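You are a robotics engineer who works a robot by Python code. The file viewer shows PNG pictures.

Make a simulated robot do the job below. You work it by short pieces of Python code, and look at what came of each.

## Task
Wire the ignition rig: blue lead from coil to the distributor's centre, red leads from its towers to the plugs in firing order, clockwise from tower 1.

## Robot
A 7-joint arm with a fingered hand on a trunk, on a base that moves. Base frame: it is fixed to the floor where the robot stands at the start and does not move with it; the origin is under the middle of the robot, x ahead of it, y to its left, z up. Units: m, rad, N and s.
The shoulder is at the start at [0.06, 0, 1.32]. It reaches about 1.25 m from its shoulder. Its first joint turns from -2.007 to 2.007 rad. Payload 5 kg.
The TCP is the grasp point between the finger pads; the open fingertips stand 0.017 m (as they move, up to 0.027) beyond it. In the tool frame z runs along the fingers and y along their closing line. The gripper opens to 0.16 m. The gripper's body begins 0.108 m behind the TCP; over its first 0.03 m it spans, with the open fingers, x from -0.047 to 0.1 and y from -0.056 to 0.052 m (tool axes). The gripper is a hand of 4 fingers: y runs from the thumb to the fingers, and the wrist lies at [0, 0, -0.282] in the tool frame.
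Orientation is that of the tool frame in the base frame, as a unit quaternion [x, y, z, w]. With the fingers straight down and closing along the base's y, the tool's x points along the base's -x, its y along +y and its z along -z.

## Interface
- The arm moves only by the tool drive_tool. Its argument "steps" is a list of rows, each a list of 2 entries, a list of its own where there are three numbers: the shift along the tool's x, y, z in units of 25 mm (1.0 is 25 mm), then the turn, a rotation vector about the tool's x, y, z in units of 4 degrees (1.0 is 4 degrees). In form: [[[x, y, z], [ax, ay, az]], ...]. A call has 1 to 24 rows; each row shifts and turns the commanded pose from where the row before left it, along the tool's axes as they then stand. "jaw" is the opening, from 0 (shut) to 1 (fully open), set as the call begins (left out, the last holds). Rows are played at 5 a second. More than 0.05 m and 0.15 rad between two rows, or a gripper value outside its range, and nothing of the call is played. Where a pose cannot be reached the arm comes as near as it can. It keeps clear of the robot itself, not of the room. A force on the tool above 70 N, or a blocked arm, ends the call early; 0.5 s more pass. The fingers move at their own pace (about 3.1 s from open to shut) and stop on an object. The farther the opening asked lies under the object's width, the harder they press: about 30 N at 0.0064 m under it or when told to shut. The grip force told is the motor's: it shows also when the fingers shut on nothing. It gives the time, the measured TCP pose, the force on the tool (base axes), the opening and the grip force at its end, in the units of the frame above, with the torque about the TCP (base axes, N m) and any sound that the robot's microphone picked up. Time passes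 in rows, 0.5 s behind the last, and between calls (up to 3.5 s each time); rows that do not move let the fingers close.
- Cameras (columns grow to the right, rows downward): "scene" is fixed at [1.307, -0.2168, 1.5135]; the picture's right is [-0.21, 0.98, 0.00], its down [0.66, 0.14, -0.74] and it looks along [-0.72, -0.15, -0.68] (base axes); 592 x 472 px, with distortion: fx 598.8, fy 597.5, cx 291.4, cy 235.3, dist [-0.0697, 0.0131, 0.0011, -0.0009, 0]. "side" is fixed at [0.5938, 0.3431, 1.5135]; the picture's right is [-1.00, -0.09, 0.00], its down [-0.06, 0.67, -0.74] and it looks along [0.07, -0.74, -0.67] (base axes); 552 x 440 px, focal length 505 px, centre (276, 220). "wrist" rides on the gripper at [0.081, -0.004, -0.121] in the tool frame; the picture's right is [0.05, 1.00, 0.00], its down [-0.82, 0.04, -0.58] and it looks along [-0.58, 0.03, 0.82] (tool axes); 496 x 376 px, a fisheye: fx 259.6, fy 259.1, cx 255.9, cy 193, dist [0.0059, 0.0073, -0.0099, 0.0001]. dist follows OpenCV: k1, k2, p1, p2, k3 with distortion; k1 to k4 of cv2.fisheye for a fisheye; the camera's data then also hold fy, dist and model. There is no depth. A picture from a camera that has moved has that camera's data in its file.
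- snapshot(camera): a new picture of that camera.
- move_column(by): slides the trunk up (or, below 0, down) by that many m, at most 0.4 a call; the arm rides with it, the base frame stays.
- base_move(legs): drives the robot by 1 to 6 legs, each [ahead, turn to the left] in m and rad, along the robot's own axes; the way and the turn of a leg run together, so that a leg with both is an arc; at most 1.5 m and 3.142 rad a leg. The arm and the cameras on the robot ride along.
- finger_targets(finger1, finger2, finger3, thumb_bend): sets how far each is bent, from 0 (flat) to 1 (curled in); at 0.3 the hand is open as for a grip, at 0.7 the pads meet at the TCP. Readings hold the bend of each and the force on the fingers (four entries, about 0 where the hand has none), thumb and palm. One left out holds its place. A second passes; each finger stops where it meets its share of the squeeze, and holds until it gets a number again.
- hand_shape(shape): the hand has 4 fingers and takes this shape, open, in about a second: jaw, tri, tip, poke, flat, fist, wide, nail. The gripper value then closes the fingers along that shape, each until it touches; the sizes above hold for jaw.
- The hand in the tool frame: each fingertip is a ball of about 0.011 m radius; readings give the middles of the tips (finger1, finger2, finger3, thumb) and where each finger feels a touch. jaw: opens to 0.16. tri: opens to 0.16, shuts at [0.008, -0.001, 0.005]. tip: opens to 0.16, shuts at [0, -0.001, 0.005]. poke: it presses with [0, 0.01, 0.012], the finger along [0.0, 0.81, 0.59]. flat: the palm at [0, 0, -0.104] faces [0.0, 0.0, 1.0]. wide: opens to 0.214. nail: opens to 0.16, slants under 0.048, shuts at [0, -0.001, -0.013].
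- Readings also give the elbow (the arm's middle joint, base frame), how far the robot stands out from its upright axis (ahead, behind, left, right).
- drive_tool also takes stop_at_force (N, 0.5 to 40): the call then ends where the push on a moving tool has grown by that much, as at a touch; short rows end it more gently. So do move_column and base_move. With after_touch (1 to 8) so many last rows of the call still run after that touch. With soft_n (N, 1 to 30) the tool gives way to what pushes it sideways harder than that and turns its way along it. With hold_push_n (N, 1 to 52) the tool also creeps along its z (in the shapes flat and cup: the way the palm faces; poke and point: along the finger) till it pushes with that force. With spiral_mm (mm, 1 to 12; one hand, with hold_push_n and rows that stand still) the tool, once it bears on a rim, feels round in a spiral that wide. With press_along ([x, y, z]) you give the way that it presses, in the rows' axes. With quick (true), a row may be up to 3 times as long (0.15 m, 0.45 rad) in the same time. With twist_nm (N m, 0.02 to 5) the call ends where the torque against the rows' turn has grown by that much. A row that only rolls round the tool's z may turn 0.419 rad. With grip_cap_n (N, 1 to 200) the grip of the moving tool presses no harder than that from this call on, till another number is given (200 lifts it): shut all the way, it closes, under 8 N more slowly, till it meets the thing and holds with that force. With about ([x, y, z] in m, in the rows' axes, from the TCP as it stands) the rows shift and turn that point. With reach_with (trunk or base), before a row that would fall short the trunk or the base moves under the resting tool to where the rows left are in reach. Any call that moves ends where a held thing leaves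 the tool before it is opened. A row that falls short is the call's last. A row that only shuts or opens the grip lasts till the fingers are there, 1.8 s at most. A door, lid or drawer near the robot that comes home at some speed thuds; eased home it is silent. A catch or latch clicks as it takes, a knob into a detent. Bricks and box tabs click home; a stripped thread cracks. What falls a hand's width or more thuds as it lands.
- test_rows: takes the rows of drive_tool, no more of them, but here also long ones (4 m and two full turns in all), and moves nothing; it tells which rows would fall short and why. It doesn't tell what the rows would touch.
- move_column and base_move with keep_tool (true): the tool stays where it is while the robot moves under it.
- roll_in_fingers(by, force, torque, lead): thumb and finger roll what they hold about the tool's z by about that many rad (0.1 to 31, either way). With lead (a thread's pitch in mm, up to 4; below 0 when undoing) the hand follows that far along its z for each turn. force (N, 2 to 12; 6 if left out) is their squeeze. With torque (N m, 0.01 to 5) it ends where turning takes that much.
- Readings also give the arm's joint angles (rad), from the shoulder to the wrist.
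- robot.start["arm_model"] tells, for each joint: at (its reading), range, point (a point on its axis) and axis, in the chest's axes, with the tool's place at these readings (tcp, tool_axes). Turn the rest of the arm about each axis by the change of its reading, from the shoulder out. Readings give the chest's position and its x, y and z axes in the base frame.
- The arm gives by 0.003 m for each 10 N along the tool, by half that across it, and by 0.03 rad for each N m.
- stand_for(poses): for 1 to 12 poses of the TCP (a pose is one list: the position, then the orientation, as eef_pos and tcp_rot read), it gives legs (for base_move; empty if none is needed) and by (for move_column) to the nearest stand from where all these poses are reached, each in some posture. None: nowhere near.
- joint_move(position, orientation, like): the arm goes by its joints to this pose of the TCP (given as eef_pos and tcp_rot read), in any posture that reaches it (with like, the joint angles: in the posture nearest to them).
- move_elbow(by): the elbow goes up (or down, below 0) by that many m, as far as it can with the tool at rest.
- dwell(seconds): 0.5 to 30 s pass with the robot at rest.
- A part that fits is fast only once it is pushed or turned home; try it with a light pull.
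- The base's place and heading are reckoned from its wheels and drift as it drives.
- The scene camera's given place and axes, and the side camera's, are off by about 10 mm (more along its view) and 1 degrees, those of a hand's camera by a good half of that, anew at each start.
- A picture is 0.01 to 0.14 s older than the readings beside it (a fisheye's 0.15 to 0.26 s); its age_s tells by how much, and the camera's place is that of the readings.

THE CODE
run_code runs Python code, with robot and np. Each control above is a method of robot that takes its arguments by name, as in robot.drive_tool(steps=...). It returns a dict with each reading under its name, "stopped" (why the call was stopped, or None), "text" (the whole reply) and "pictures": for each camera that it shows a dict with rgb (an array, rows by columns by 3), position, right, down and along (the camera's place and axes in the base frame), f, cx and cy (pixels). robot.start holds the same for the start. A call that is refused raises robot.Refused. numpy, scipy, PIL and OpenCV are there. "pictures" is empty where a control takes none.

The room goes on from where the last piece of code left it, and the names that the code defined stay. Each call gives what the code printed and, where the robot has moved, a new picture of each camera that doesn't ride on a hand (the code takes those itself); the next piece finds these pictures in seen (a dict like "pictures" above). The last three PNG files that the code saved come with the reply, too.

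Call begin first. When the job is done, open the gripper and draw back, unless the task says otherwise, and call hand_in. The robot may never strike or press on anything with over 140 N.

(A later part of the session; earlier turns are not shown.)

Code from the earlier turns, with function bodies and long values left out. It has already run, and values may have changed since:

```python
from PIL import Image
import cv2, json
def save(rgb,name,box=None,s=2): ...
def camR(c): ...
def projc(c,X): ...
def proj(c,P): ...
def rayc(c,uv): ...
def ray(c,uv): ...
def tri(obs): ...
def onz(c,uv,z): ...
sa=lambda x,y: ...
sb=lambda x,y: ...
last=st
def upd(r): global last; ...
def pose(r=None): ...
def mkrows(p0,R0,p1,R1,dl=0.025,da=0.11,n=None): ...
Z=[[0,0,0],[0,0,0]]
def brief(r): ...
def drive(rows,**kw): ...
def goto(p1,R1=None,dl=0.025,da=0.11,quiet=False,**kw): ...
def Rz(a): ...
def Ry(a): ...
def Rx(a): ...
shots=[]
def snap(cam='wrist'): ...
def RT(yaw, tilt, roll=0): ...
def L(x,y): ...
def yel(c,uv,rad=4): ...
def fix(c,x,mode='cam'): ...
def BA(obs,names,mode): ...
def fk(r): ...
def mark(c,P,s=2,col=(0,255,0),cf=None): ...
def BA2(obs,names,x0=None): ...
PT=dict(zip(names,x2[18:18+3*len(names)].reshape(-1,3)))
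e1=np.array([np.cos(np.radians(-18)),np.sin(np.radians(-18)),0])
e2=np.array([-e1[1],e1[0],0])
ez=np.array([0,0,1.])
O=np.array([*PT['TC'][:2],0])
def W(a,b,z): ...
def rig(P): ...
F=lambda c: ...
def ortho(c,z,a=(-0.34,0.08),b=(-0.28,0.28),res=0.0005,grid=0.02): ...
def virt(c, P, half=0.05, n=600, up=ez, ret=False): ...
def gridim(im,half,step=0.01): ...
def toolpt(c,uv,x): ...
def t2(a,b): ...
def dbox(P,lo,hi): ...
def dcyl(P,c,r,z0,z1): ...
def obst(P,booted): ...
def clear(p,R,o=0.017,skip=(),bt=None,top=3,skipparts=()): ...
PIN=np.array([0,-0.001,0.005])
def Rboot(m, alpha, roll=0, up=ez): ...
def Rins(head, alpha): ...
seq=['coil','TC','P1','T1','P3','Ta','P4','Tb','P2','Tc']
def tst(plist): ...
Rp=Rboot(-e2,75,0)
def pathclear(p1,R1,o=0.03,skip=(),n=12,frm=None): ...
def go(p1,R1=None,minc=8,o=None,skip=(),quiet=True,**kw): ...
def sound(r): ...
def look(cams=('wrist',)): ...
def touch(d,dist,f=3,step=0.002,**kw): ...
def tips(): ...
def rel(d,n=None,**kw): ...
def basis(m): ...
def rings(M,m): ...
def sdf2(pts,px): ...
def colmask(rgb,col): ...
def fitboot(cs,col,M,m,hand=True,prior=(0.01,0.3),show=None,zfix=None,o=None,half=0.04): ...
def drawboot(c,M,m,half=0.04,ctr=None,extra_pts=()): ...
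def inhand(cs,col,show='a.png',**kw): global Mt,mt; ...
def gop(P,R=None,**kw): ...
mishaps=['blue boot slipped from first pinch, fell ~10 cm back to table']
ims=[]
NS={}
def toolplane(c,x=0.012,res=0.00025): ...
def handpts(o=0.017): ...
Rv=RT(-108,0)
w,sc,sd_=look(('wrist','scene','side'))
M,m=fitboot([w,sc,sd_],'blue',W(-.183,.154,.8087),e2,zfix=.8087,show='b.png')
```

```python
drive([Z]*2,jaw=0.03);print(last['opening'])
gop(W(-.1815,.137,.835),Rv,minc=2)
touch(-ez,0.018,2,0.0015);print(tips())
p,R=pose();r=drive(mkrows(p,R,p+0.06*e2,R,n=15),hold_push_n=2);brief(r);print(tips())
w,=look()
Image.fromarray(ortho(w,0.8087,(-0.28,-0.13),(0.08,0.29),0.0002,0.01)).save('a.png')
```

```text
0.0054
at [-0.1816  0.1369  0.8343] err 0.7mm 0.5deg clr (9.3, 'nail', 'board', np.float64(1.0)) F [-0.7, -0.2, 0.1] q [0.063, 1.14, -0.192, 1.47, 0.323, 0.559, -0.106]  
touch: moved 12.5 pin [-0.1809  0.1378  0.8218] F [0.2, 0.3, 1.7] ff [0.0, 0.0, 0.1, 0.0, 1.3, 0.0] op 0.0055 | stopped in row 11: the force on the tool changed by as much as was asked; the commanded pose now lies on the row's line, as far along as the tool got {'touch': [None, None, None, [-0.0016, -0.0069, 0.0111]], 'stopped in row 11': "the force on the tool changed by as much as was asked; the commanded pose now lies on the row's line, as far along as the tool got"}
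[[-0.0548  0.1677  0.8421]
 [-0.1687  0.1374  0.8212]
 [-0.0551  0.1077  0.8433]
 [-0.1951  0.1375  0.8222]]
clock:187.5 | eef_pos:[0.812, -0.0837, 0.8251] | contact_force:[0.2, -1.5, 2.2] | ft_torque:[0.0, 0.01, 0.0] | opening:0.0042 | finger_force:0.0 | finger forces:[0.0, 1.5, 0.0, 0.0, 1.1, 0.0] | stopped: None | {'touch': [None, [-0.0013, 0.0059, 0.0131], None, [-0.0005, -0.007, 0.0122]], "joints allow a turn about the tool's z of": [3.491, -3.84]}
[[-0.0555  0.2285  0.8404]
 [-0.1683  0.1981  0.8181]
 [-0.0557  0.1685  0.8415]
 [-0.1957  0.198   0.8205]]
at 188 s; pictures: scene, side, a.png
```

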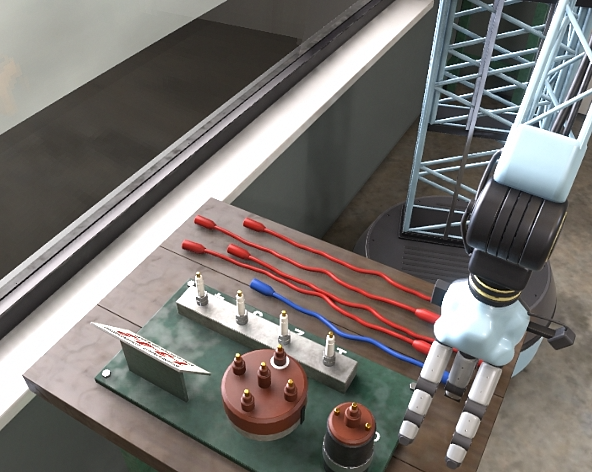

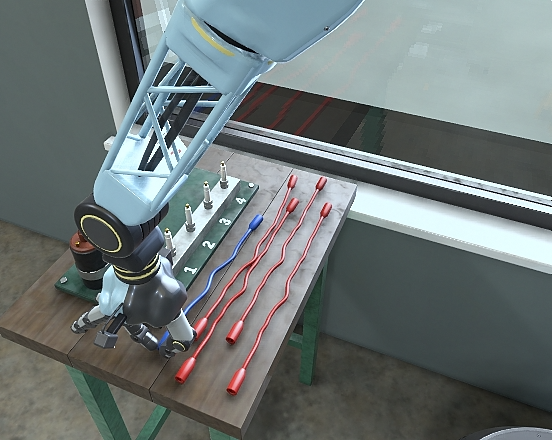

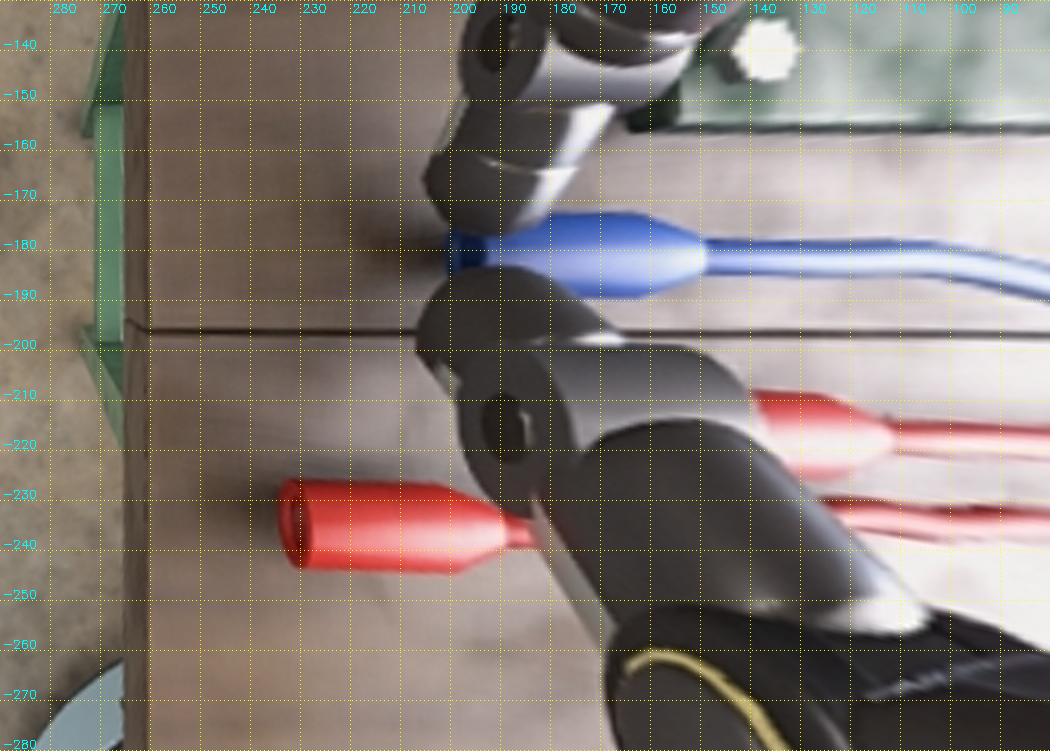

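```python
rel(0.04*ez)
gop(W(-.10,.215,.87),Rv)
for sh,zs in(('jaw',.83),('nail',.812)):
    upd(robot.hand_shape(shape=sh));drive([Z],jaw=0.11);drive([Z]*4)
    gop(W(-.10,.215,zs),Rv,minc=-5)
    r=touch(-ez,0.025,3,0.0015);print(sh,last['fingertips']);print(tips())
    rel(0.06*ez)
```

```text
rel [ 0.  0. 40.] pin [-0.1805  0.1967  0.8606] F [0.9, 0.2, 0.4] ff [0.0, 0.0, 0.0, 0.0, 0.0, 0.0] op 0.0046 0.0 |  
at [-0.1024  0.2144  0.869 ] err 2.6mm 0.3deg clr (22.9, 'i3', 'coilb', np.float64(0.55)) F [0.0, 0.6, 0.2] q [-0.005, 1.23, -0.222, 1.141, 0.298, 0.801, 0.031]  
at [-0.0999  0.2157  0.829 ] err 1.3mm 0.5deg clr (16.5, 'nail', 'table', np.float64(1.0)) F [0.6, 0.1, -0.1] q [0.002, 1.295, -0.216, 1.096, 0.302, 0.782, 0.042]  
touch: moved 16.0 pin [-0.0992  0.2148  0.813 ] F [0.5, -0.8, 0.6] ff [0.0, 0.1, 0.0, 0.0, 1.2, 0.1] op 0.0181 | stopped in row 13: the force on the tool changed by as much as was asked; the commanded pose now lies on the row's line, as far along as the tool got {'touch': [None, None, None, [-0.0018, -0.0238, 0.0184]], 'stopped in row 13': "the force on the tool changed by as much as was asked; the commanded pose now lies on the row's line, as far along as the tool got"}
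jaw [[0.0294, 0.0189, 0.0063], [0.0002, 0.0195, 0.0056], [-0.0303, 0.0185, 0.0063], [0.0006, -0.0212, 0.0036]]
[[-0.0791  0.2441  0.8116]
 [-0.0787  0.2149  0.8123]
 [-0.0799  0.1844  0.8116]
 [-0.1194  0.2155  0.8145]]
rel [ 0.  0. 60.] pin [-0.1009  0.2155  0.8747] F [0.0, 0.0, 0.5] ff [0.0, 0.1, 0.0, 0.0, 0.1, 0.0] op 0.0181 0.1 |  
at [-0.1003  0.2141  0.8115] err 1.0mm 0.4deg clr (-1.5, 'nail', 'table', np.float64(1.0)) F [-0.1, 0.0, 0.8] q [0.01, 1.326, -0.204, 1.07, 0.288, 0.777, 0.044]  
touch: moved 17.6 pin [-0.1     0.2139  0.7939] F [-1.5, 0.4, 1.8] ff [0.0, 1.7, 0.0, 0.0, 0.2, 0.0] op 0.0173 | stopped in row 14: the force on the tool changed by as much as was asked; the commanded pose now lies on the row's line, as far along as the tool got {'touch': [None, [0.0, 0.0183, -0.001], None, None], 'stopped in row 14': "the force on the tool changed by as much as was asked; the commanded pose now lies on the row's line, as far along as the tool got"}
nail [[0.0293, 0.1216, -0.0118], [-0.0002, 0.019, -0.0123], [-0.03, 0.125, -0.0146], [-0.0001, -0.0225, -0.0136]]
[[ 0.0227  0.2433  0.81  ]
 [-0.0799  0.2137  0.8111]
 [ 0.0261  0.184   0.8128]
 [-0.1214  0.2138  0.8126]]
rel [ 0.  0. 60.] pin [-0.0997  0.2137  0.8544] F [0.2, -0.6, -0.2] ff [0.1, 0.0, 0.0, 0.1, 0.0, 0.0] op 0.0169 0.0 |
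at 213 s; pictures: scene, side
```

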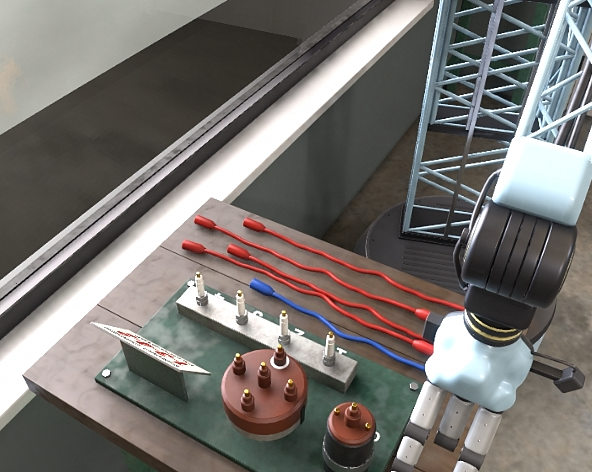

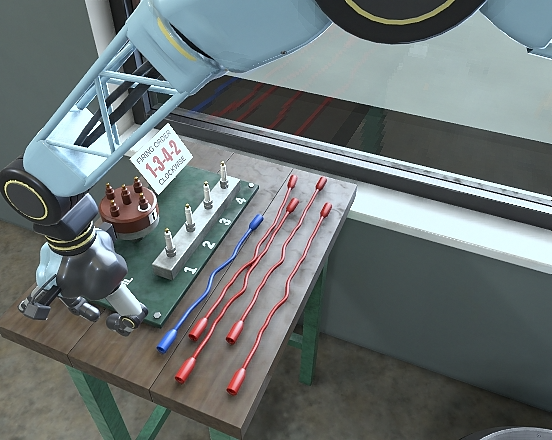

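```python
upd(robot.hand_shape(shape='tip'));drive([Z],jaw=0.14);drive([Z]*4)
gop(W(-.183,.178,.865),Rv)
w,=look()
M,m=fitboot([w],'blue',W(-.181,.195,.8087),e2,zfix=.8087,show='b.png');print(rig(M),rig(O+m))
G=M-0.016*m
gop(np.array([*G[:2],.828]),Rv,minc=2)
touch(-ez,0.02,3,0.0015);print(tips())
r=drive([Z]*3,jaw=0,grip_cap_n=10);r=drive([Z]*3);brief(r);print(r['fingertips'])
```

```text
at [-0.1852  0.1792  0.8636] err 2.9mm 0.4deg clr (13.4, 'i3', 'coilb', np.float64(0.55)) F [0.0, -0.2, -0.1] q [0.023, 1.094, -0.173, 1.482, 0.284, 0.585, -0.028]  
[-0.1814  0.1964  0.8079] [0.0229 0.9997 0.0022]
at [-0.1794  0.1783  0.8292] err 3.4mm 0.4deg clr (11.0, 'i3', 'board', np.float64(1.0)) F [-0.2, 0.4, -0.3] q [0.03, 1.161, -0.166, 1.433, 0.29, 0.572, -0.019]  
touch: moved 15.9 pin [-0.1797  0.1792  0.8133] F [-0.8, 0.2, 1.1] ff [0.0, 0.1, 0.0, 0.1, 1.0, 0.0] op 0.0223 | stopped in row 12: the force on the tool changed by as much as was asked; the commanded pose now lies on the row's line, as far along as the tool got {'touch': [None, None, None, [-0.0031, -0.027, 0.0185]], 'stopped in row 12': "the force on the tool changed by as much as was asked; the commanded pose now lies on the row's line, as far along as the tool got"}
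[[-0.0529  0.2078  0.834 ]
 [-0.1575  0.179   0.8119]
 [-0.0561  0.1486  0.832 ]
 [-0.203   0.1797  0.8142]]
clock:225.8 | eef_pos:[0.8071, -0.1028, 0.8208] | contact_force:[1.8, -0.3, 3.4] | ft_torque:[-0.16, -0.27, 0.06] | opening:0.0118 | finger_force:9.7 | finger forces:[0.0, 8.0, 3.1, 0.0, 7.6, 0.0] | stopped: None | {'mean force': [0.98, -0.23, 2.13], 'touch': [None, [0.0002, 0.007, 0.0071], [-0.0299, 0.104, 0.0093], [-0.0001, -0.0089, 0.008]], "joints allow a turn about the tool's z of": [3.491, -3.84]}
[[0.03, 0.095, 0.0032], [-0.0006, 0.0151, 0.0062], [-0.0304, 0.1047, -0.001], [0.0006, -0.0194, 0.0036]]
at 226 s; pictures: scene, side, b.png
```

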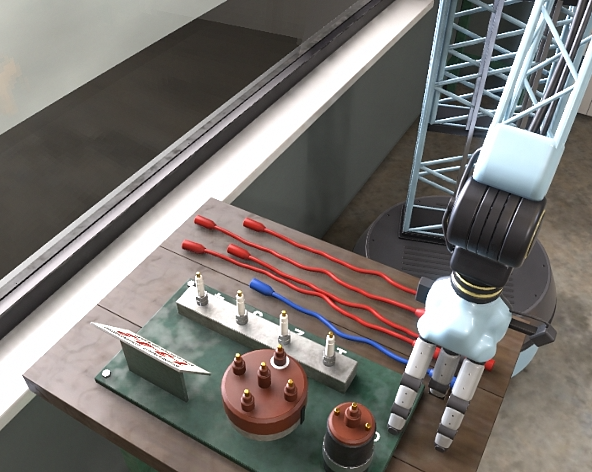

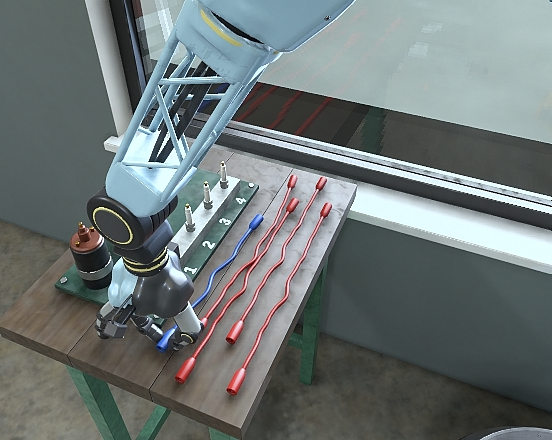

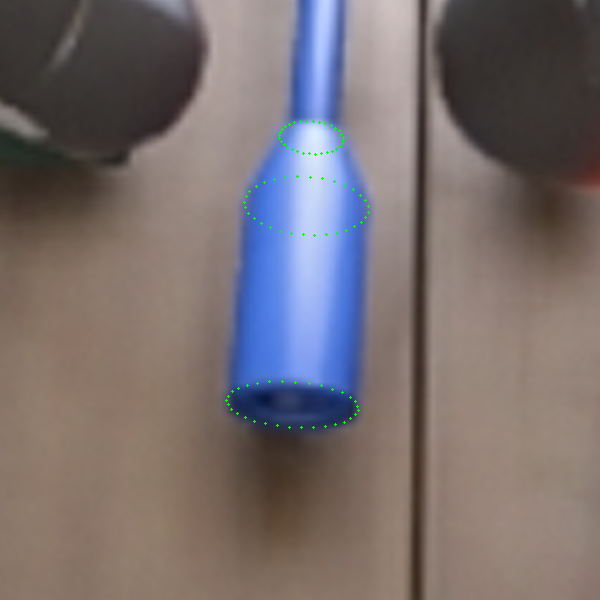

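```python
rel(0.006*ez,n=4);print(last['fingertips'])
p,R=pose();r=drive(mkrows(p,R,W(-.175,.297,.8185)-Rv@PIN,Rv,n=20));brief(r);print(r['fingertips']);print(tips())
rel(-0.006*ez,n=4)
w,sc,sd_=look(('wrist','scene','side'))
mt=np.array([1.,0,0]);Mt=PIN+0.017*mt+np.array([0,0,.004])
inhand([w],'blue')
```

```text
rel [0. 0. 6.] pin [-0.1805  0.1788  0.8195] F [0.2, 1.3, 1.0] ff [0.0, 8.1, 0.8, 0.0, 7.6, 0.0] op 0.0118 10.5 |  {'touch': [None, [0.0004, 0.0068, 0.0061], [-0.0296, 0.0984, 0.0133], [0.0004, -0.0083, 0.007]]}
[[0.0299, 0.0939, 0.0046], [-0.0006, 0.0151, 0.0062], [-0.0307, 0.0985, 0.0032], [0.0006, -0.0194, 0.0036]]
clock:231.3 | eef_pos:[0.845, 0.0009, 0.825] | contact_force:[-0.4, -0.6, 1.1] | ft_torque:[0.0, 0.0, 0.03] | opening:0.0 | finger_force:4.9 | finger forces:[0.0, 0.0, 0.0, 0.0, 0.0, 0.1] | stopped: stopped in row 20: the held thing left the tool; the commanded pose is now the measured one | {"joints allow a turn about the tool's z of": [3.316, -3.84], 'stopped in row 20': 'the held thing left the tool; the commanded pose is now the measured one'}
[[0.0297, 0.1212, -0.0116], [0.0002, 0.0075, 0.0058], [-0.03, 0.1238, -0.0142], [0.0003, -0.0133, 0.0043]]
[[-0.0542  0.3191  0.8368]
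 [-0.1678  0.2892  0.8192]
 [-0.0514  0.2594  0.8394]
 [-0.1886  0.2892  0.8207]]
rel [-0. -0. -6.] pin [-0.1754  0.2902  0.8152] F [0.2, -0.4, -0.7] ff [0.0, 0.1, 0.1, 0.0, 0.0, 0.1] op 0.0 4.5 |  
mouth tool [  0.6912 -18.7149  35.8432] alpha 61.9 skew 3.1 grip at 14.1 off [-11.7721 -18.4858  24.1883] | world mouth [-0.1931  0.2908  0.7843] dir [ 0.0525  0.8804 -0.4713]
at 233 s; pictures: scene, side, a.png
```

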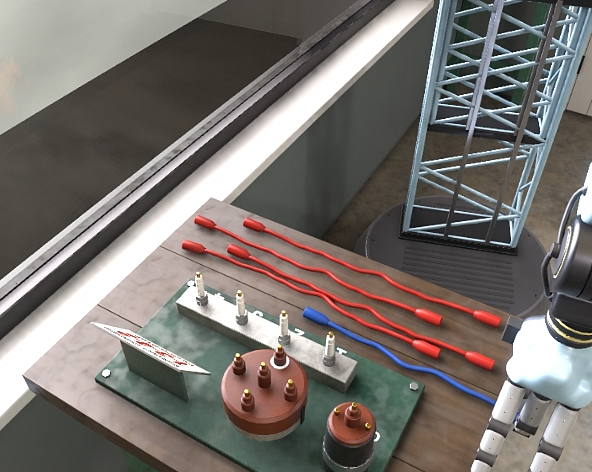

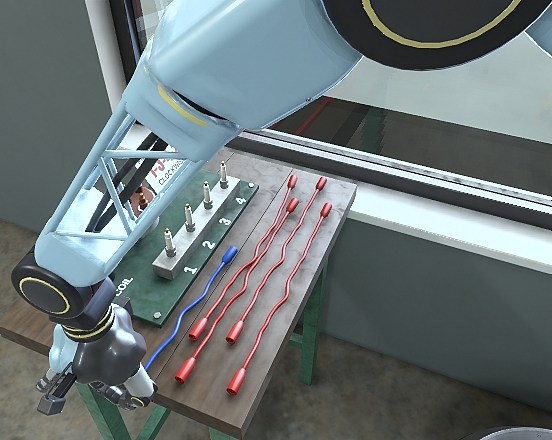

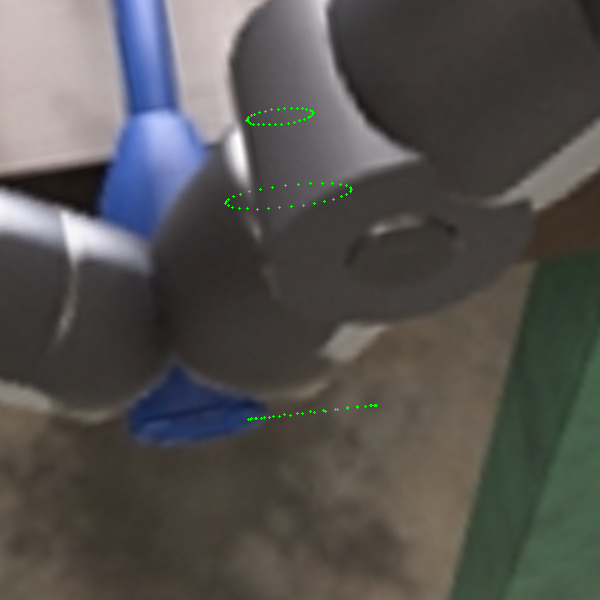

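```python
mishaps.append('blue boot slipped 2nd time, from 6 mm, at the table edge')
rel(0.04*ez)
drive([Z],jaw=0.2);drive([Z]*4)
gop(W(-.175,.29,.86),Rv)
w,sc,sd_=look(('wrist','scene','side'))
gop(W(-.175,.36,.87),RT(-108,25));w2,=look()
gop(W(-.19,.30,.87),RT(-40,20));w3,=look()
M,m=fitboot([w,w2,w3],'blue',W(-.177,.295,.805),e2-0.1*ez,show='b.png',o=0.03);print(rig(M),rig(O+m))
```

```text
rel [ 0.  0. 40.] pin [-0.1752  0.2903  0.8534] F [-0.7, 0.6, 0.2] ff [0.0, 0.0, 0.0, 0.0, 0.0, 0.0] op 0.0 9.4 |  
at [-0.1754  0.2904  0.8613] err 1.4mm 0.2deg clr (46.1, 'nail', 'table', np.float64(0.0)) F [-0.2, 0.1, -0.6] q [-0.119, 1.152, -0.188, 1.347, 0.281, 0.665, 0.131]  
at [-0.1743  0.3592  0.8708] err 1.4mm 0.6deg clr (53.2, 'nail', 'table', np.float64(0.0)) F [0.6, 0.7, -0.5] q [-0.421, 1.363, -0.463, 0.983, 0.11, 1.08, 0.515]  
at [-0.1901  0.3001  0.8706] err 0.6mm 0.4deg clr (56.6, 'nail', 'table', np.float64(1.0)) F [-0.5, -0.1, -0.2] q [-0.274, 1.066, -0.223, 1.62, -0.307, 0.248, -0.398]  
[-0.1767  0.2978  0.8025] [ 0.0048  0.9977 -0.0679]
at 243 s; pictures: scene, side, b.png
```

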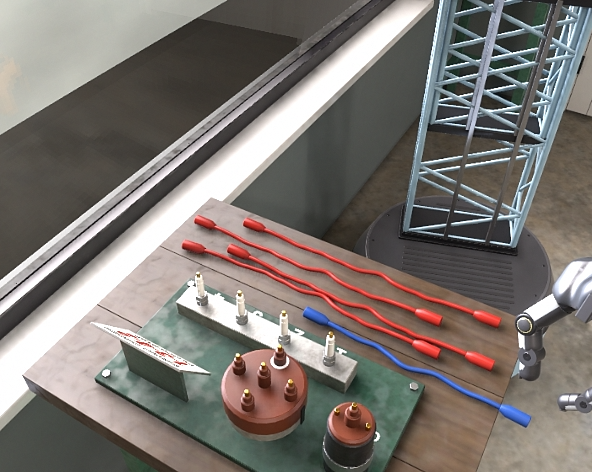

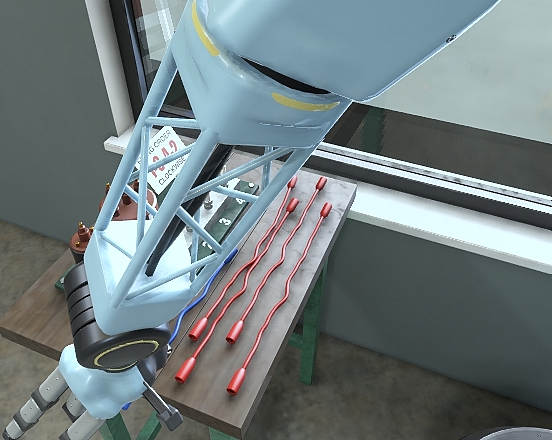

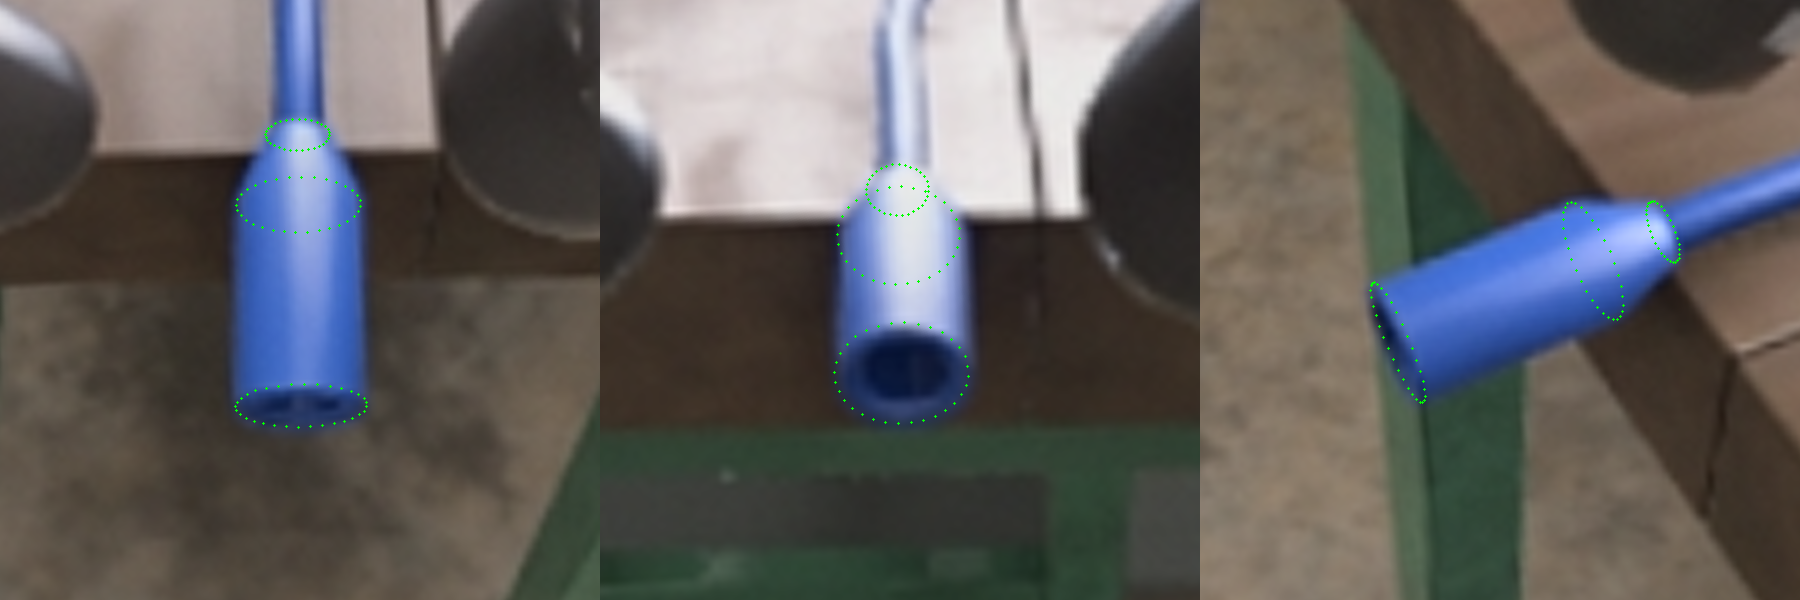

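```python
def grip_state(r=None):
    r=r or last
    print('  t',r['clock'],'op',r['opening'],'F',r['finger_force'],r['finger forces'],'tips',(np.array(r['fingertips'])*1000).round(1).tolist(),'touch',[None if t is None else (np.array(t)*1000).round(1).tolist() for t in r.get('touch',[])],r['stopped'] or '')
Rg=Rboot(m,90,-14);G=M-0.018*m
print(clear(G-Rg@PIN,Rg,0.03))
gop(G+0.05*ez,Rg);gop(G,Rg,minc=1,dl=0.01)
w,=look();Mt,mt=Rg.T@(M-pose()[0]),Rg.T@m;inhand([w],'blue',prior=(0.002,0.05))
r=drive([Z]*3,jaw=0,grip_cap_n=6);r=drive([Z]*3);grip_state()
for cap in(6,12,20):
    r=drive([Z]*4,grip_cap_n=cap,jaw=0);grip_state()
    for i in range(2):
        r=upd(robot.dwell(seconds=3));grip_state()
w2,=look();inhand([w2],'blue',show='b.png')
```

```text
[(7.1, 'ttip', 'table'), (7.7, 't', 'table'), (10.7, 'nail', 'table')]
at [-0.1778  0.2783  0.8539] err 1.9mm 0.3deg clr (36.0, 'nail', 'table', np.float64(1.0)) F [0.3, 0.5, 0.4] q [-0.227, 1.107, -0.26, 1.555, 0.211, 0.302, 0.246]  
at [-0.1762  0.2809  0.8025] err 1.7mm 0.2deg clr (7.1, 'ttip', 'table', np.float64(1.0)) F [0.2, -0.3, 0.8] q [-0.208, 1.19, -0.239, 1.503, 0.216, 0.272, 0.246]  
mouth tool [17.507  -1.749   2.4627] alpha 88.8 skew 0.4 grip at 17.4 off [ 0.0692 -0.8823 -2.9114] | world mouth [-0.1773  0.2986  0.8037] dir [ 0.0155  0.9964 -0.0837]
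  t 249.7 op 0.012 F 5.9 [0.1, 6.1, 0.1, 0.0, 6.0, 0.0] tips [[29.7, 103.2, 1.8], [0.4, 15.6, 5.7], [-29.7, 96.6, 3.8], [0.0, -19.1, 3.5]] touch [None, [0.0, 7.8, 5.0], None, [0.1, -9.4, 6.1]] 
  t 250.6 op 0.012 F 6.1 [0.1, 6.1, 0.0, 0.0, 6.1, 0.1] tips [[30.1, 98.8, 3.2], [0.4, 15.6, 5.7], [-29.6, 93.8, 5.0], [0.0, -19.1, 3.5]] touch [None, [-0.1, 7.9, 5.1], None, [0.0, -9.2, 5.7]] 
  t 253.6 op 0.012 F 6.0 [0.0, 6.0, 0.0, 0.0, 6.0, 0.1] tips [[30.1, 98.8, 3.2], [0.4, 15.6, 5.7], [-29.6, 93.8, 5.0], [0.0, -19.1, 3.5]] touch [None, [0.0, 7.1, 5.4], None, [0.2, -9.7, 5.9]] 
  t 256.6 op 0.012 F 6.1 [0.1, 6.1, 0.0, 0.0, 6.1, 0.0] tips [[30.1, 98.8, 3.2], [0.4, 15.6, 5.7], [-29.6, 93.8, 5.0], [0.0, -19.1, 3.5]] touch [None, [-0.7, 8.0, 5.3], None, [0.1, -8.9, 6.5]] 
  t 257.5 op 0.0121 F 11.9 [0.0, 10.7, 0.0, 0.0, 10.7, 0.0] tips [[30.3, 97.1, 4.9], [0.4, 15.6, 5.7], [-30.0, 95.4, 3.4], [-0.3, -17.8, 3.5]] touch [None, [-0.3, 9.5, 5.6], None, [-0.2, -8.0, 6.4]] 
  t 260.5 op 0.0121 F 12.0 [0.0, 10.6, 0.0, 0.0, 10.8, 0.0] tips [[30.2, 95.1, 3.5], [0.4, 15.6, 5.7], [-30.0, 95.4, 3.4], [-0.3, -17.8, 3.5]] touch [None, [0.2, 9.5, 5.2], None, [-0.4, -7.5, 6.0]] 
  t 263.5 op 0.0121 F 12.0 [0.0, 10.7, 0.0, 0.0, 10.7, 0.0] tips [[30.2, 95.1, 3.5], [0.4, 15.6, 5.7], [-30.0, 95.4, 3.4], [-0.3, -17.8, 3.5]] touch [None, [0.3, 8.6, 4.9], None, [0.4, -7.7, 5.7]] 
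  t 264.4 op 0.0112 F 20.3 [0.1, 17.6, 0.0, 0.0, 17.7, 0.0] tips [[29.4, 94.1, 3.2], [0.4, 15.6, 5.7], [-30.0, 95.4, 3.4], [-0.3, -17.8, 3.5]] touch [None, [-0.5, 8.7, 4.8], None, [-0.2, -7.8, 5.8]] 
  t 267.4 op 0.0112 F 19.6 [0.0, 17.6, 0.1, 0.0, 17.6, 0.0] tips [[29.4, 94.1, 3.2], [0.4, 15.6, 5.7], [-30.0, 95.4, 3.4], [-0.3, -17.8, 3.5]] touch [None, [0.4, 8.8, 4.6], None, [-0.4, -7.0, 6.5]] 
  t 270.4 op 0.0112 F 19.6 [0.1, 17.6, 0.0, 0.0, 17.5, 0.1] tips [[29.4, 94.1, 3.2], [0.4, 15.6, 5.7], [-30.0, 95.4, 3.4], [-0.3, -17.8, 3.5]] touch [None, [0.2, 9.3, 4.5], None, [0.2, -8.1, 5.9]] 
mouth tool [16.3257  1.0269  4.4334] alpha 87.9 skew 1.3 grip at 16.3 off [ 0.0053  1.6431 -1.1758] | world mouth [-0.1742  0.2973  0.8025] dir [ 0.0347  0.9948 -0.0952]
at 271 s; pictures: scene, side, a.png, b.png
```

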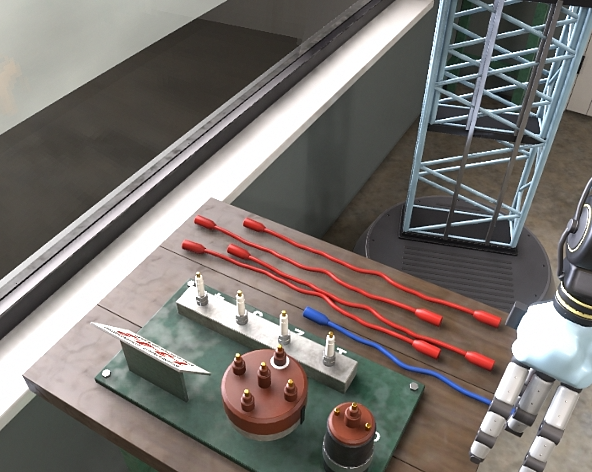

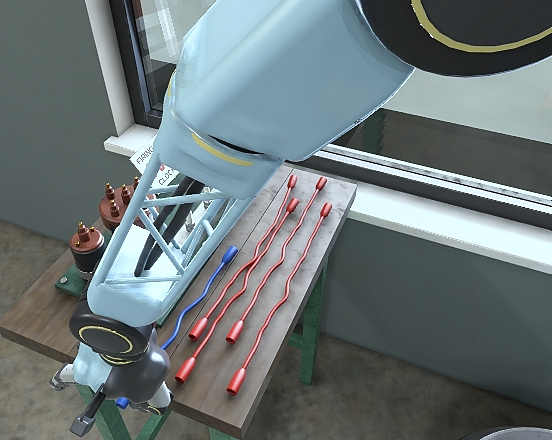

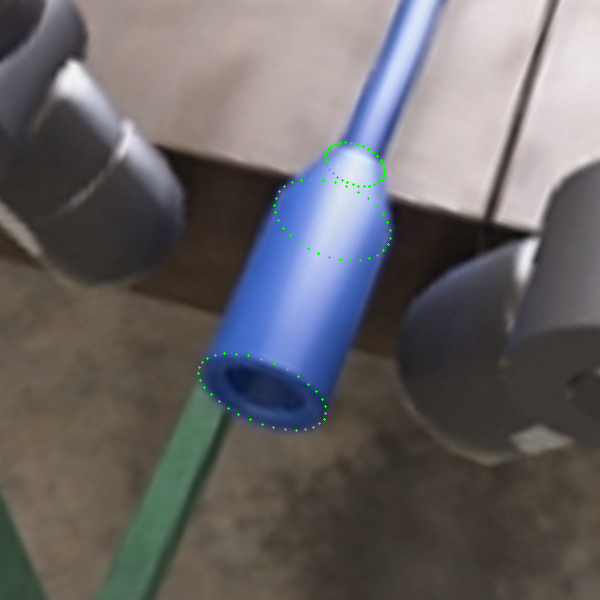

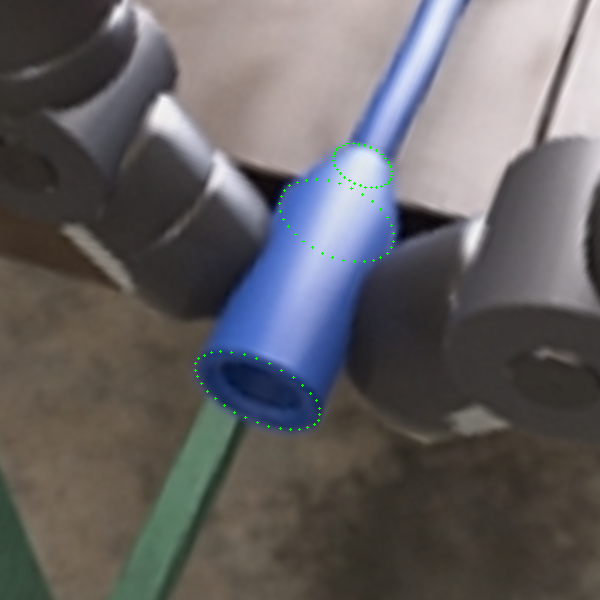

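```python
PIN=np.array([0,0.0,0.005])
def mv(d,n):
    p,R=pose();r=drive(mkrows(p,R,p+np.array(d),R,n=n));grip_state();
    if r['stopped']:raise Exception('stop')
mv(0.015*e2+0.01*ez,8)
for i in range(2):
    mv(0.03*e1,12);mv(-0.03*e1,12)
mv(0.04*ez,12);mv(-0.04*ez,12)
w2,=look();inhand([w2],'blue',show='b.png')
```

```text
t 272.8 op 0.0112 F 20.4 [0.0, 17.5, 0.0, 0.0, 17.6, 0.0] tips [[29.4, 94.1, 3.2], [0.4, 15.6, 5.7], [-30.0, 95.4, 3.4], [-0.3, -17.8, 3.5]] touch [None, [0.2, 9.3, 5.0], None, [-0.1, -7.3, 6.0]] 
  t 275.4 op 0.0112 F 19.9 [0.1, 17.6, 0.0, 0.0, 17.7, 0.1] tips [[29.4, 94.1, 3.2], [0.4, 15.6, 5.7], [-30.0, 95.4, 3.4], [-0.3, -17.8, 3.5]] touch [None, [0.5, 8.5, 5.0], None, [0.0, -8.2, 6.3]] 
  t 278.1 op 0.0112 F 19.9 [0.0, 17.6, 0.0, 0.1, 17.6, 0.0] tips [[29.4, 94.1, 3.2], [0.4, 15.6, 5.7], [-30.0, 95.4, 3.4], [-0.3, -17.8, 3.5]] touch [None, [-0.6, 8.1, 5.2], None, [-0.2, -7.0, 4.7]] 
  t 280.8 op 0.0112 F 19.5 [0.0, 17.6, 0.0, 0.0, 17.8, 0.0] tips [[29.4, 94.1, 3.2], [0.4, 15.6, 5.7], [-30.0, 95.4, 3.4], [-0.3, -17.8, 3.5]] touch [None, [0.1, 9.0, 5.3], None, [0.2, -8.0, 4.9]] 
  t 283.7 op 0.0112 F 19.4 [0.0, 17.6, 0.0, 0.0, 17.7, 0.0] tips [[29.4, 94.1, 3.2], [0.4, 15.6, 5.7], [-30.0, 95.4, 3.4], [0.6, -16.4, 3.8]] touch [None, [-0.4, 9.4, 5.5], None, [0.1, -7.4, 4.8]] 
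  t 286.5 op 0.0111 F 19.7 [0.2, 17.5, 0.1, 0.1, 17.6, 0.0] tips [[29.4, 94.1, 3.2], [0.4, 15.6, 5.7], [-30.0, 95.4, 3.4], [0.6, -16.4, 3.8]] touch [None, [0.4, 8.9, 4.9], None, [0.1, -8.0, 5.0]] 
  t 289.2 op 0.0111 F 19.2 [0.0, 17.7, 0.1, 0.1, 17.7, 0.0] tips [[29.4, 94.1, 3.2], [0.4, 15.6, 5.7], [-30.0, 95.4, 3.4], [0.6, -16.4, 3.8]] touch [None, [0.4, 10.5, 5.5], None, [0.3, -8.5, 5.3]] 
mouth tool [17.9294  1.8683  5.7877] alpha 84.1 skew 1.4 grip at 18.0 off [ 0.0734  1.4215 -1.0555] | world mouth [-0.1742  0.3137  0.8116] dir [ 0.0518  0.9861 -0.1579]
at 290 s; pictures: scene, side, b.png
```

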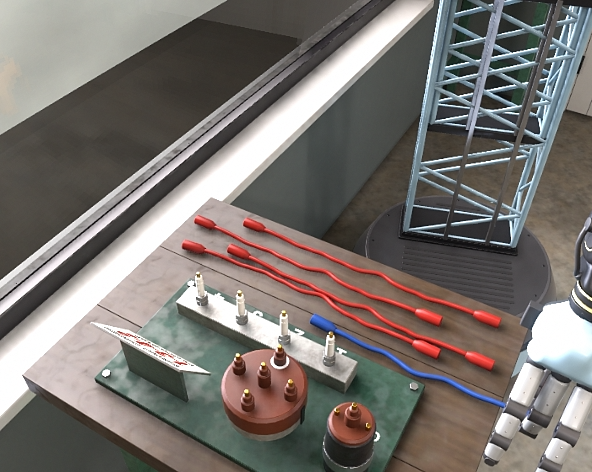

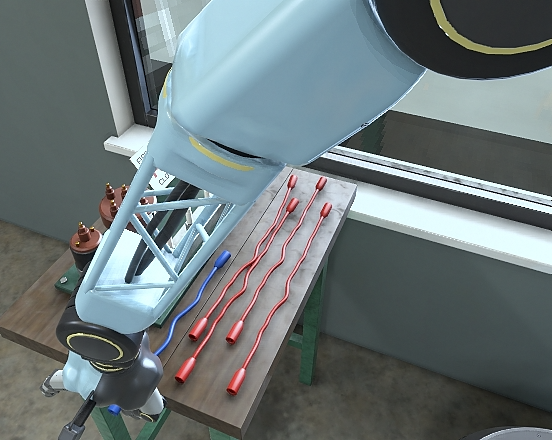

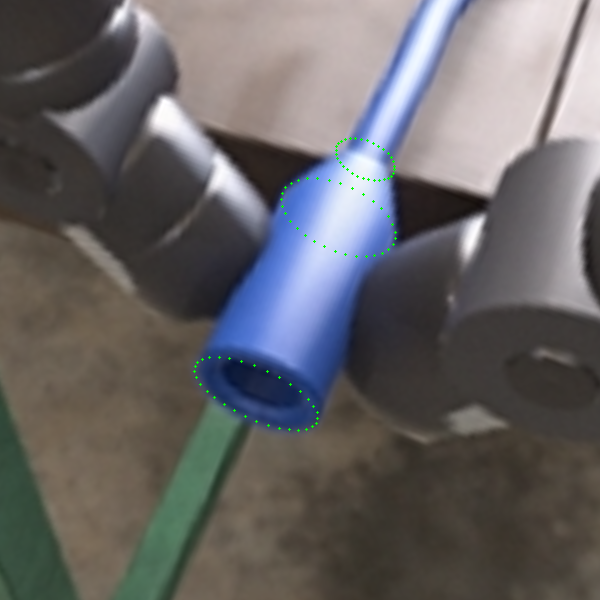

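```python
mv(0.018*e2-0.012*ez,8)
drive([Z]*2,jaw=0.2);drive([Z]*3);grip_state()
rel(0.05*ez)
w,=look()
gop(W(-.19,.32,.86),RT(-50,10));w3,sc=look(('wrist','scene'))
M,m=fitboot([w,w3],'blue',W(-.174,.33,.79),e2-0.25*ez,show='b.png',o=0.03);print(rig(M),rig(O+m))
```

```text
t 291.6 op 0.0111 F 19.7 [0.1, 17.7, 0.1, 0.0, 17.8, 0.1] tips [[29.4, 94.1, 3.2], [0.4, 15.6, 5.7], [-30.0, 95.4, 3.4], [0.6, -16.4, 3.8]] touch [None, [0.1, 9.7, 6.0], None, [-0.2, -8.0, 5.9]] 
  t 294.1 op 0.0322 F 0.0 [0.0, 0.1, 0.0, 0.0, 0.1, 0.0] tips [[29.8, 125.1, -14.7], [0.3, 26.6, 6.4], [-30.4, 122.0, -11.8], [-0.3, -29.8, 4.1]] touch [] 
rel [ 0.  0. 50.] pin [-0.1762  0.315   0.8524] F [0.3, 0.2, -0.9] ff [0.0, 0.1, 0.0, 0.0, 0.1, 0.0] op 0.0322 0.0 |  
at [-0.1881  0.3185  0.8587] err 2.7mm 0.3deg clr (53.6, 'nail', 'table', np.float64(0.45)) F [-0.3, 1.2, 1.0] q [-0.152, 1.108, -0.086, 1.457, -0.155, 0.49, -0.447]  
[-0.1751  0.3313  0.7967] [ 0.0241  0.9751 -0.2204]
at 299 s; pictures: scene, side, b.png
```

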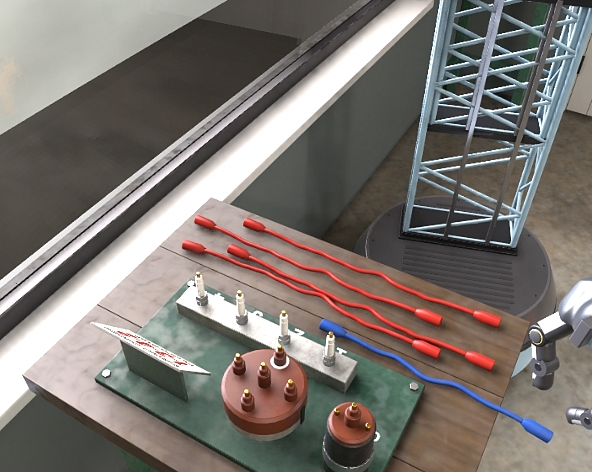

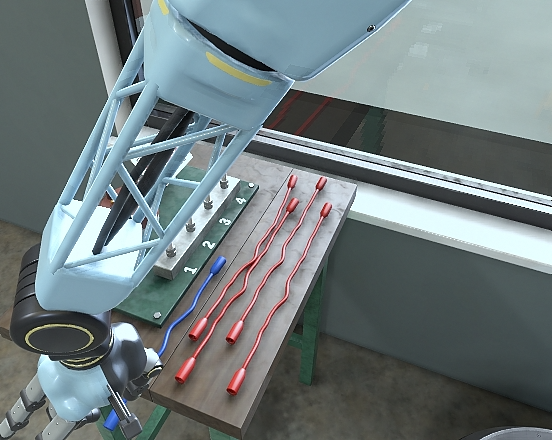

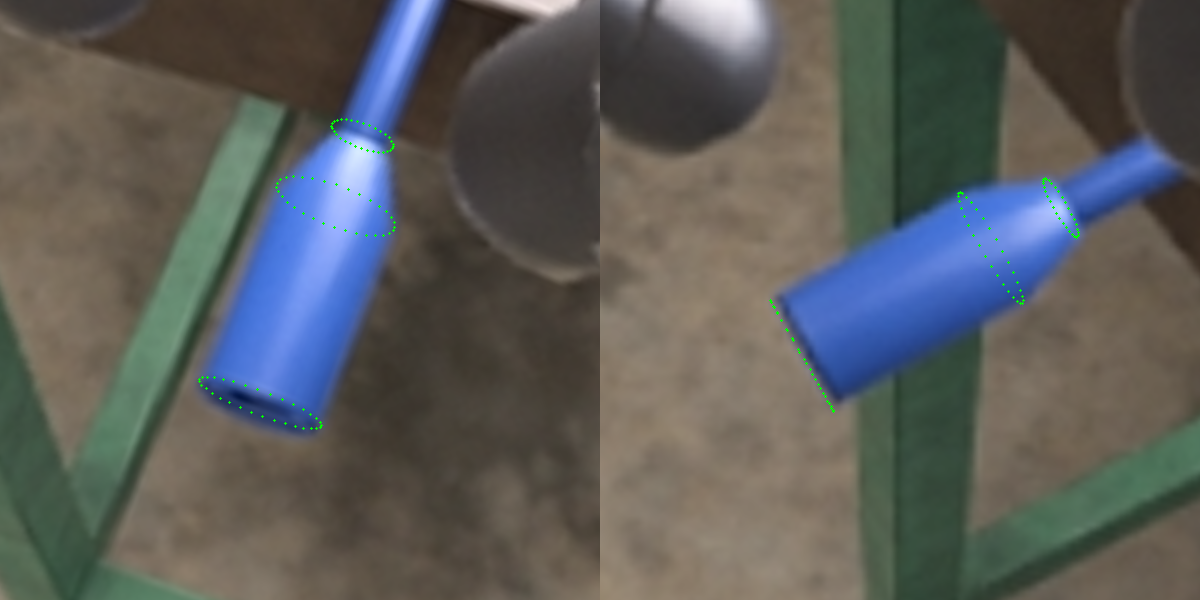

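```python
M,m=fitboot([w,w3,sc],'blue',M,m,show='a.png',o=0.03);print(rig(M),rig(O+m))
_hp=handpts
def handpts(o=0.017):
    n,H=_hp(o);ex=[];nn=[]
    for x,k in((.03,'i1'),(-.03,'i3')):
        for y,z,r_ in((.095,.004,.011),(.088,-.02,.012),(.075,-.05,.013)):ex.append((x,y,z,r_));nn.append(k)
    return n+nn,np.vstack([H,ex])
G=M-0.019*m
for al in(35,45):
    for ro in(0,-8,-15):
        Rg=Rboot(m,al,ro);print(al,ro,clear(G-Rg@PIN,Rg,0.03))
```

```text
[-0.1739  0.3302  0.7936] [ 0.0225  0.9746 -0.223 ]
35 0 [(-5.4, 'i3', 'table'), (21.8, 't', 'table'), (23.1, 'f', 'table')]
35 -8 [(3.8, 'i3', 'table'), (15.4, 't', 'table'), (29.0, 'f', 'table')]
35 -15 [(9.0, 't', 'table'), (12.6, 'i3', 'table'), (33.2, 'f', 'table')]
45 0 [(-1.3, 'i3', 'table'), (28.0, 't', 'table'), (29.2, 'f', 'table')]
45 -8 [(8.4, 'i3', 'table'), (22.8, 't', 'table'), (33.9, 'f', 'table')]
45 -15 [(17.1, 't', 'table'), (18.1, 'i3', 'table'), (37.5, 'f', 'table')]
at 299 s; pictures: a.png
```

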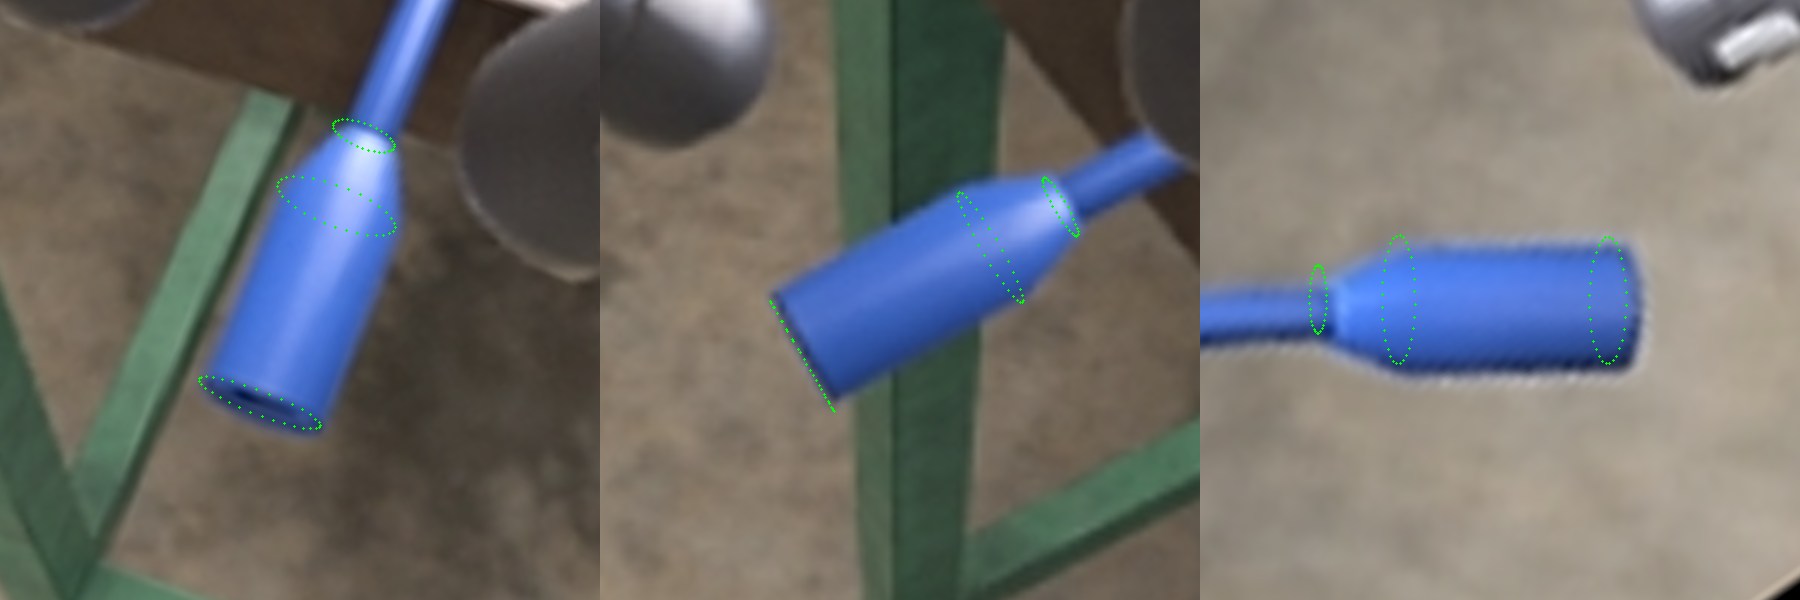

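```python
def touchmean(n=6):
    T=[];
    for i in range(n):
        r=upd(robot.dwell(seconds=0.5));t=r.get('touch')
        if t and t[1] and t[3]:T.append([t[1],t[3]])
    if not T: print('no two-sided touch',r.get('touch'));return None
    T=np.array(T);print('touch mean',(T.mean(0)*1000).round(1).tolist(),'sd',(T.std(0).mean()*1000).round(2),'op',r['opening'],'ff',r['finger forces']);return T.mean(0)
Rg=Rboot(m,45,-13);u=Rg@np.array([.707,0,-.707])
gop(G+0.06*u,Rg);gop(G+0.02*u,Rg,minc=4);gop(G,Rg,minc=4,dl=0.007)
w,sc=look(('wrist','scene'));Mt,mt=Rg.T@(M-pose()[0]),Rg.T@m;inhand([w,sc],'blue',prior=(0.002,0.03))
```

```text
at [-0.1891  0.326   0.8541] err 2.0mm 0.2deg clr (53.6, 'nail', 'table', np.float64(0.18)) F [0.7, 0.7, -0.1] q [0.513, 1.223, 0.541, 1.597, 0.316, 0.211, -0.44]  
at [-0.1777  0.3165  0.8166] err 1.2mm 0.5deg clr (29.1, 'i3', 'table', np.float64(1.0)) F [-0.3, 0.3, 0.5] q [0.52, 1.3, 0.538, 1.527, 0.295, 0.225, -0.466]  
at [-0.1745  0.3109  0.7998] err 2.2mm 0.3deg clr (15.3, 'i3', 'table', np.float64(1.0)) F [-0.2, 0.7, -0.7] q [0.518, 1.33, 0.531, 1.503, 0.29, 0.213, -0.471]  
mouth tool [10.9238 -0.3734 22.3215] alpha 43.2 skew 0.0 grip at 20.1 off [-2.841  -0.3838  2.6692] | world mouth [-0.1736  0.3293  0.7911] dir [ 0.0336  0.965  -0.26  ]
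at 304 s; pictures: scene, side, a.png
```

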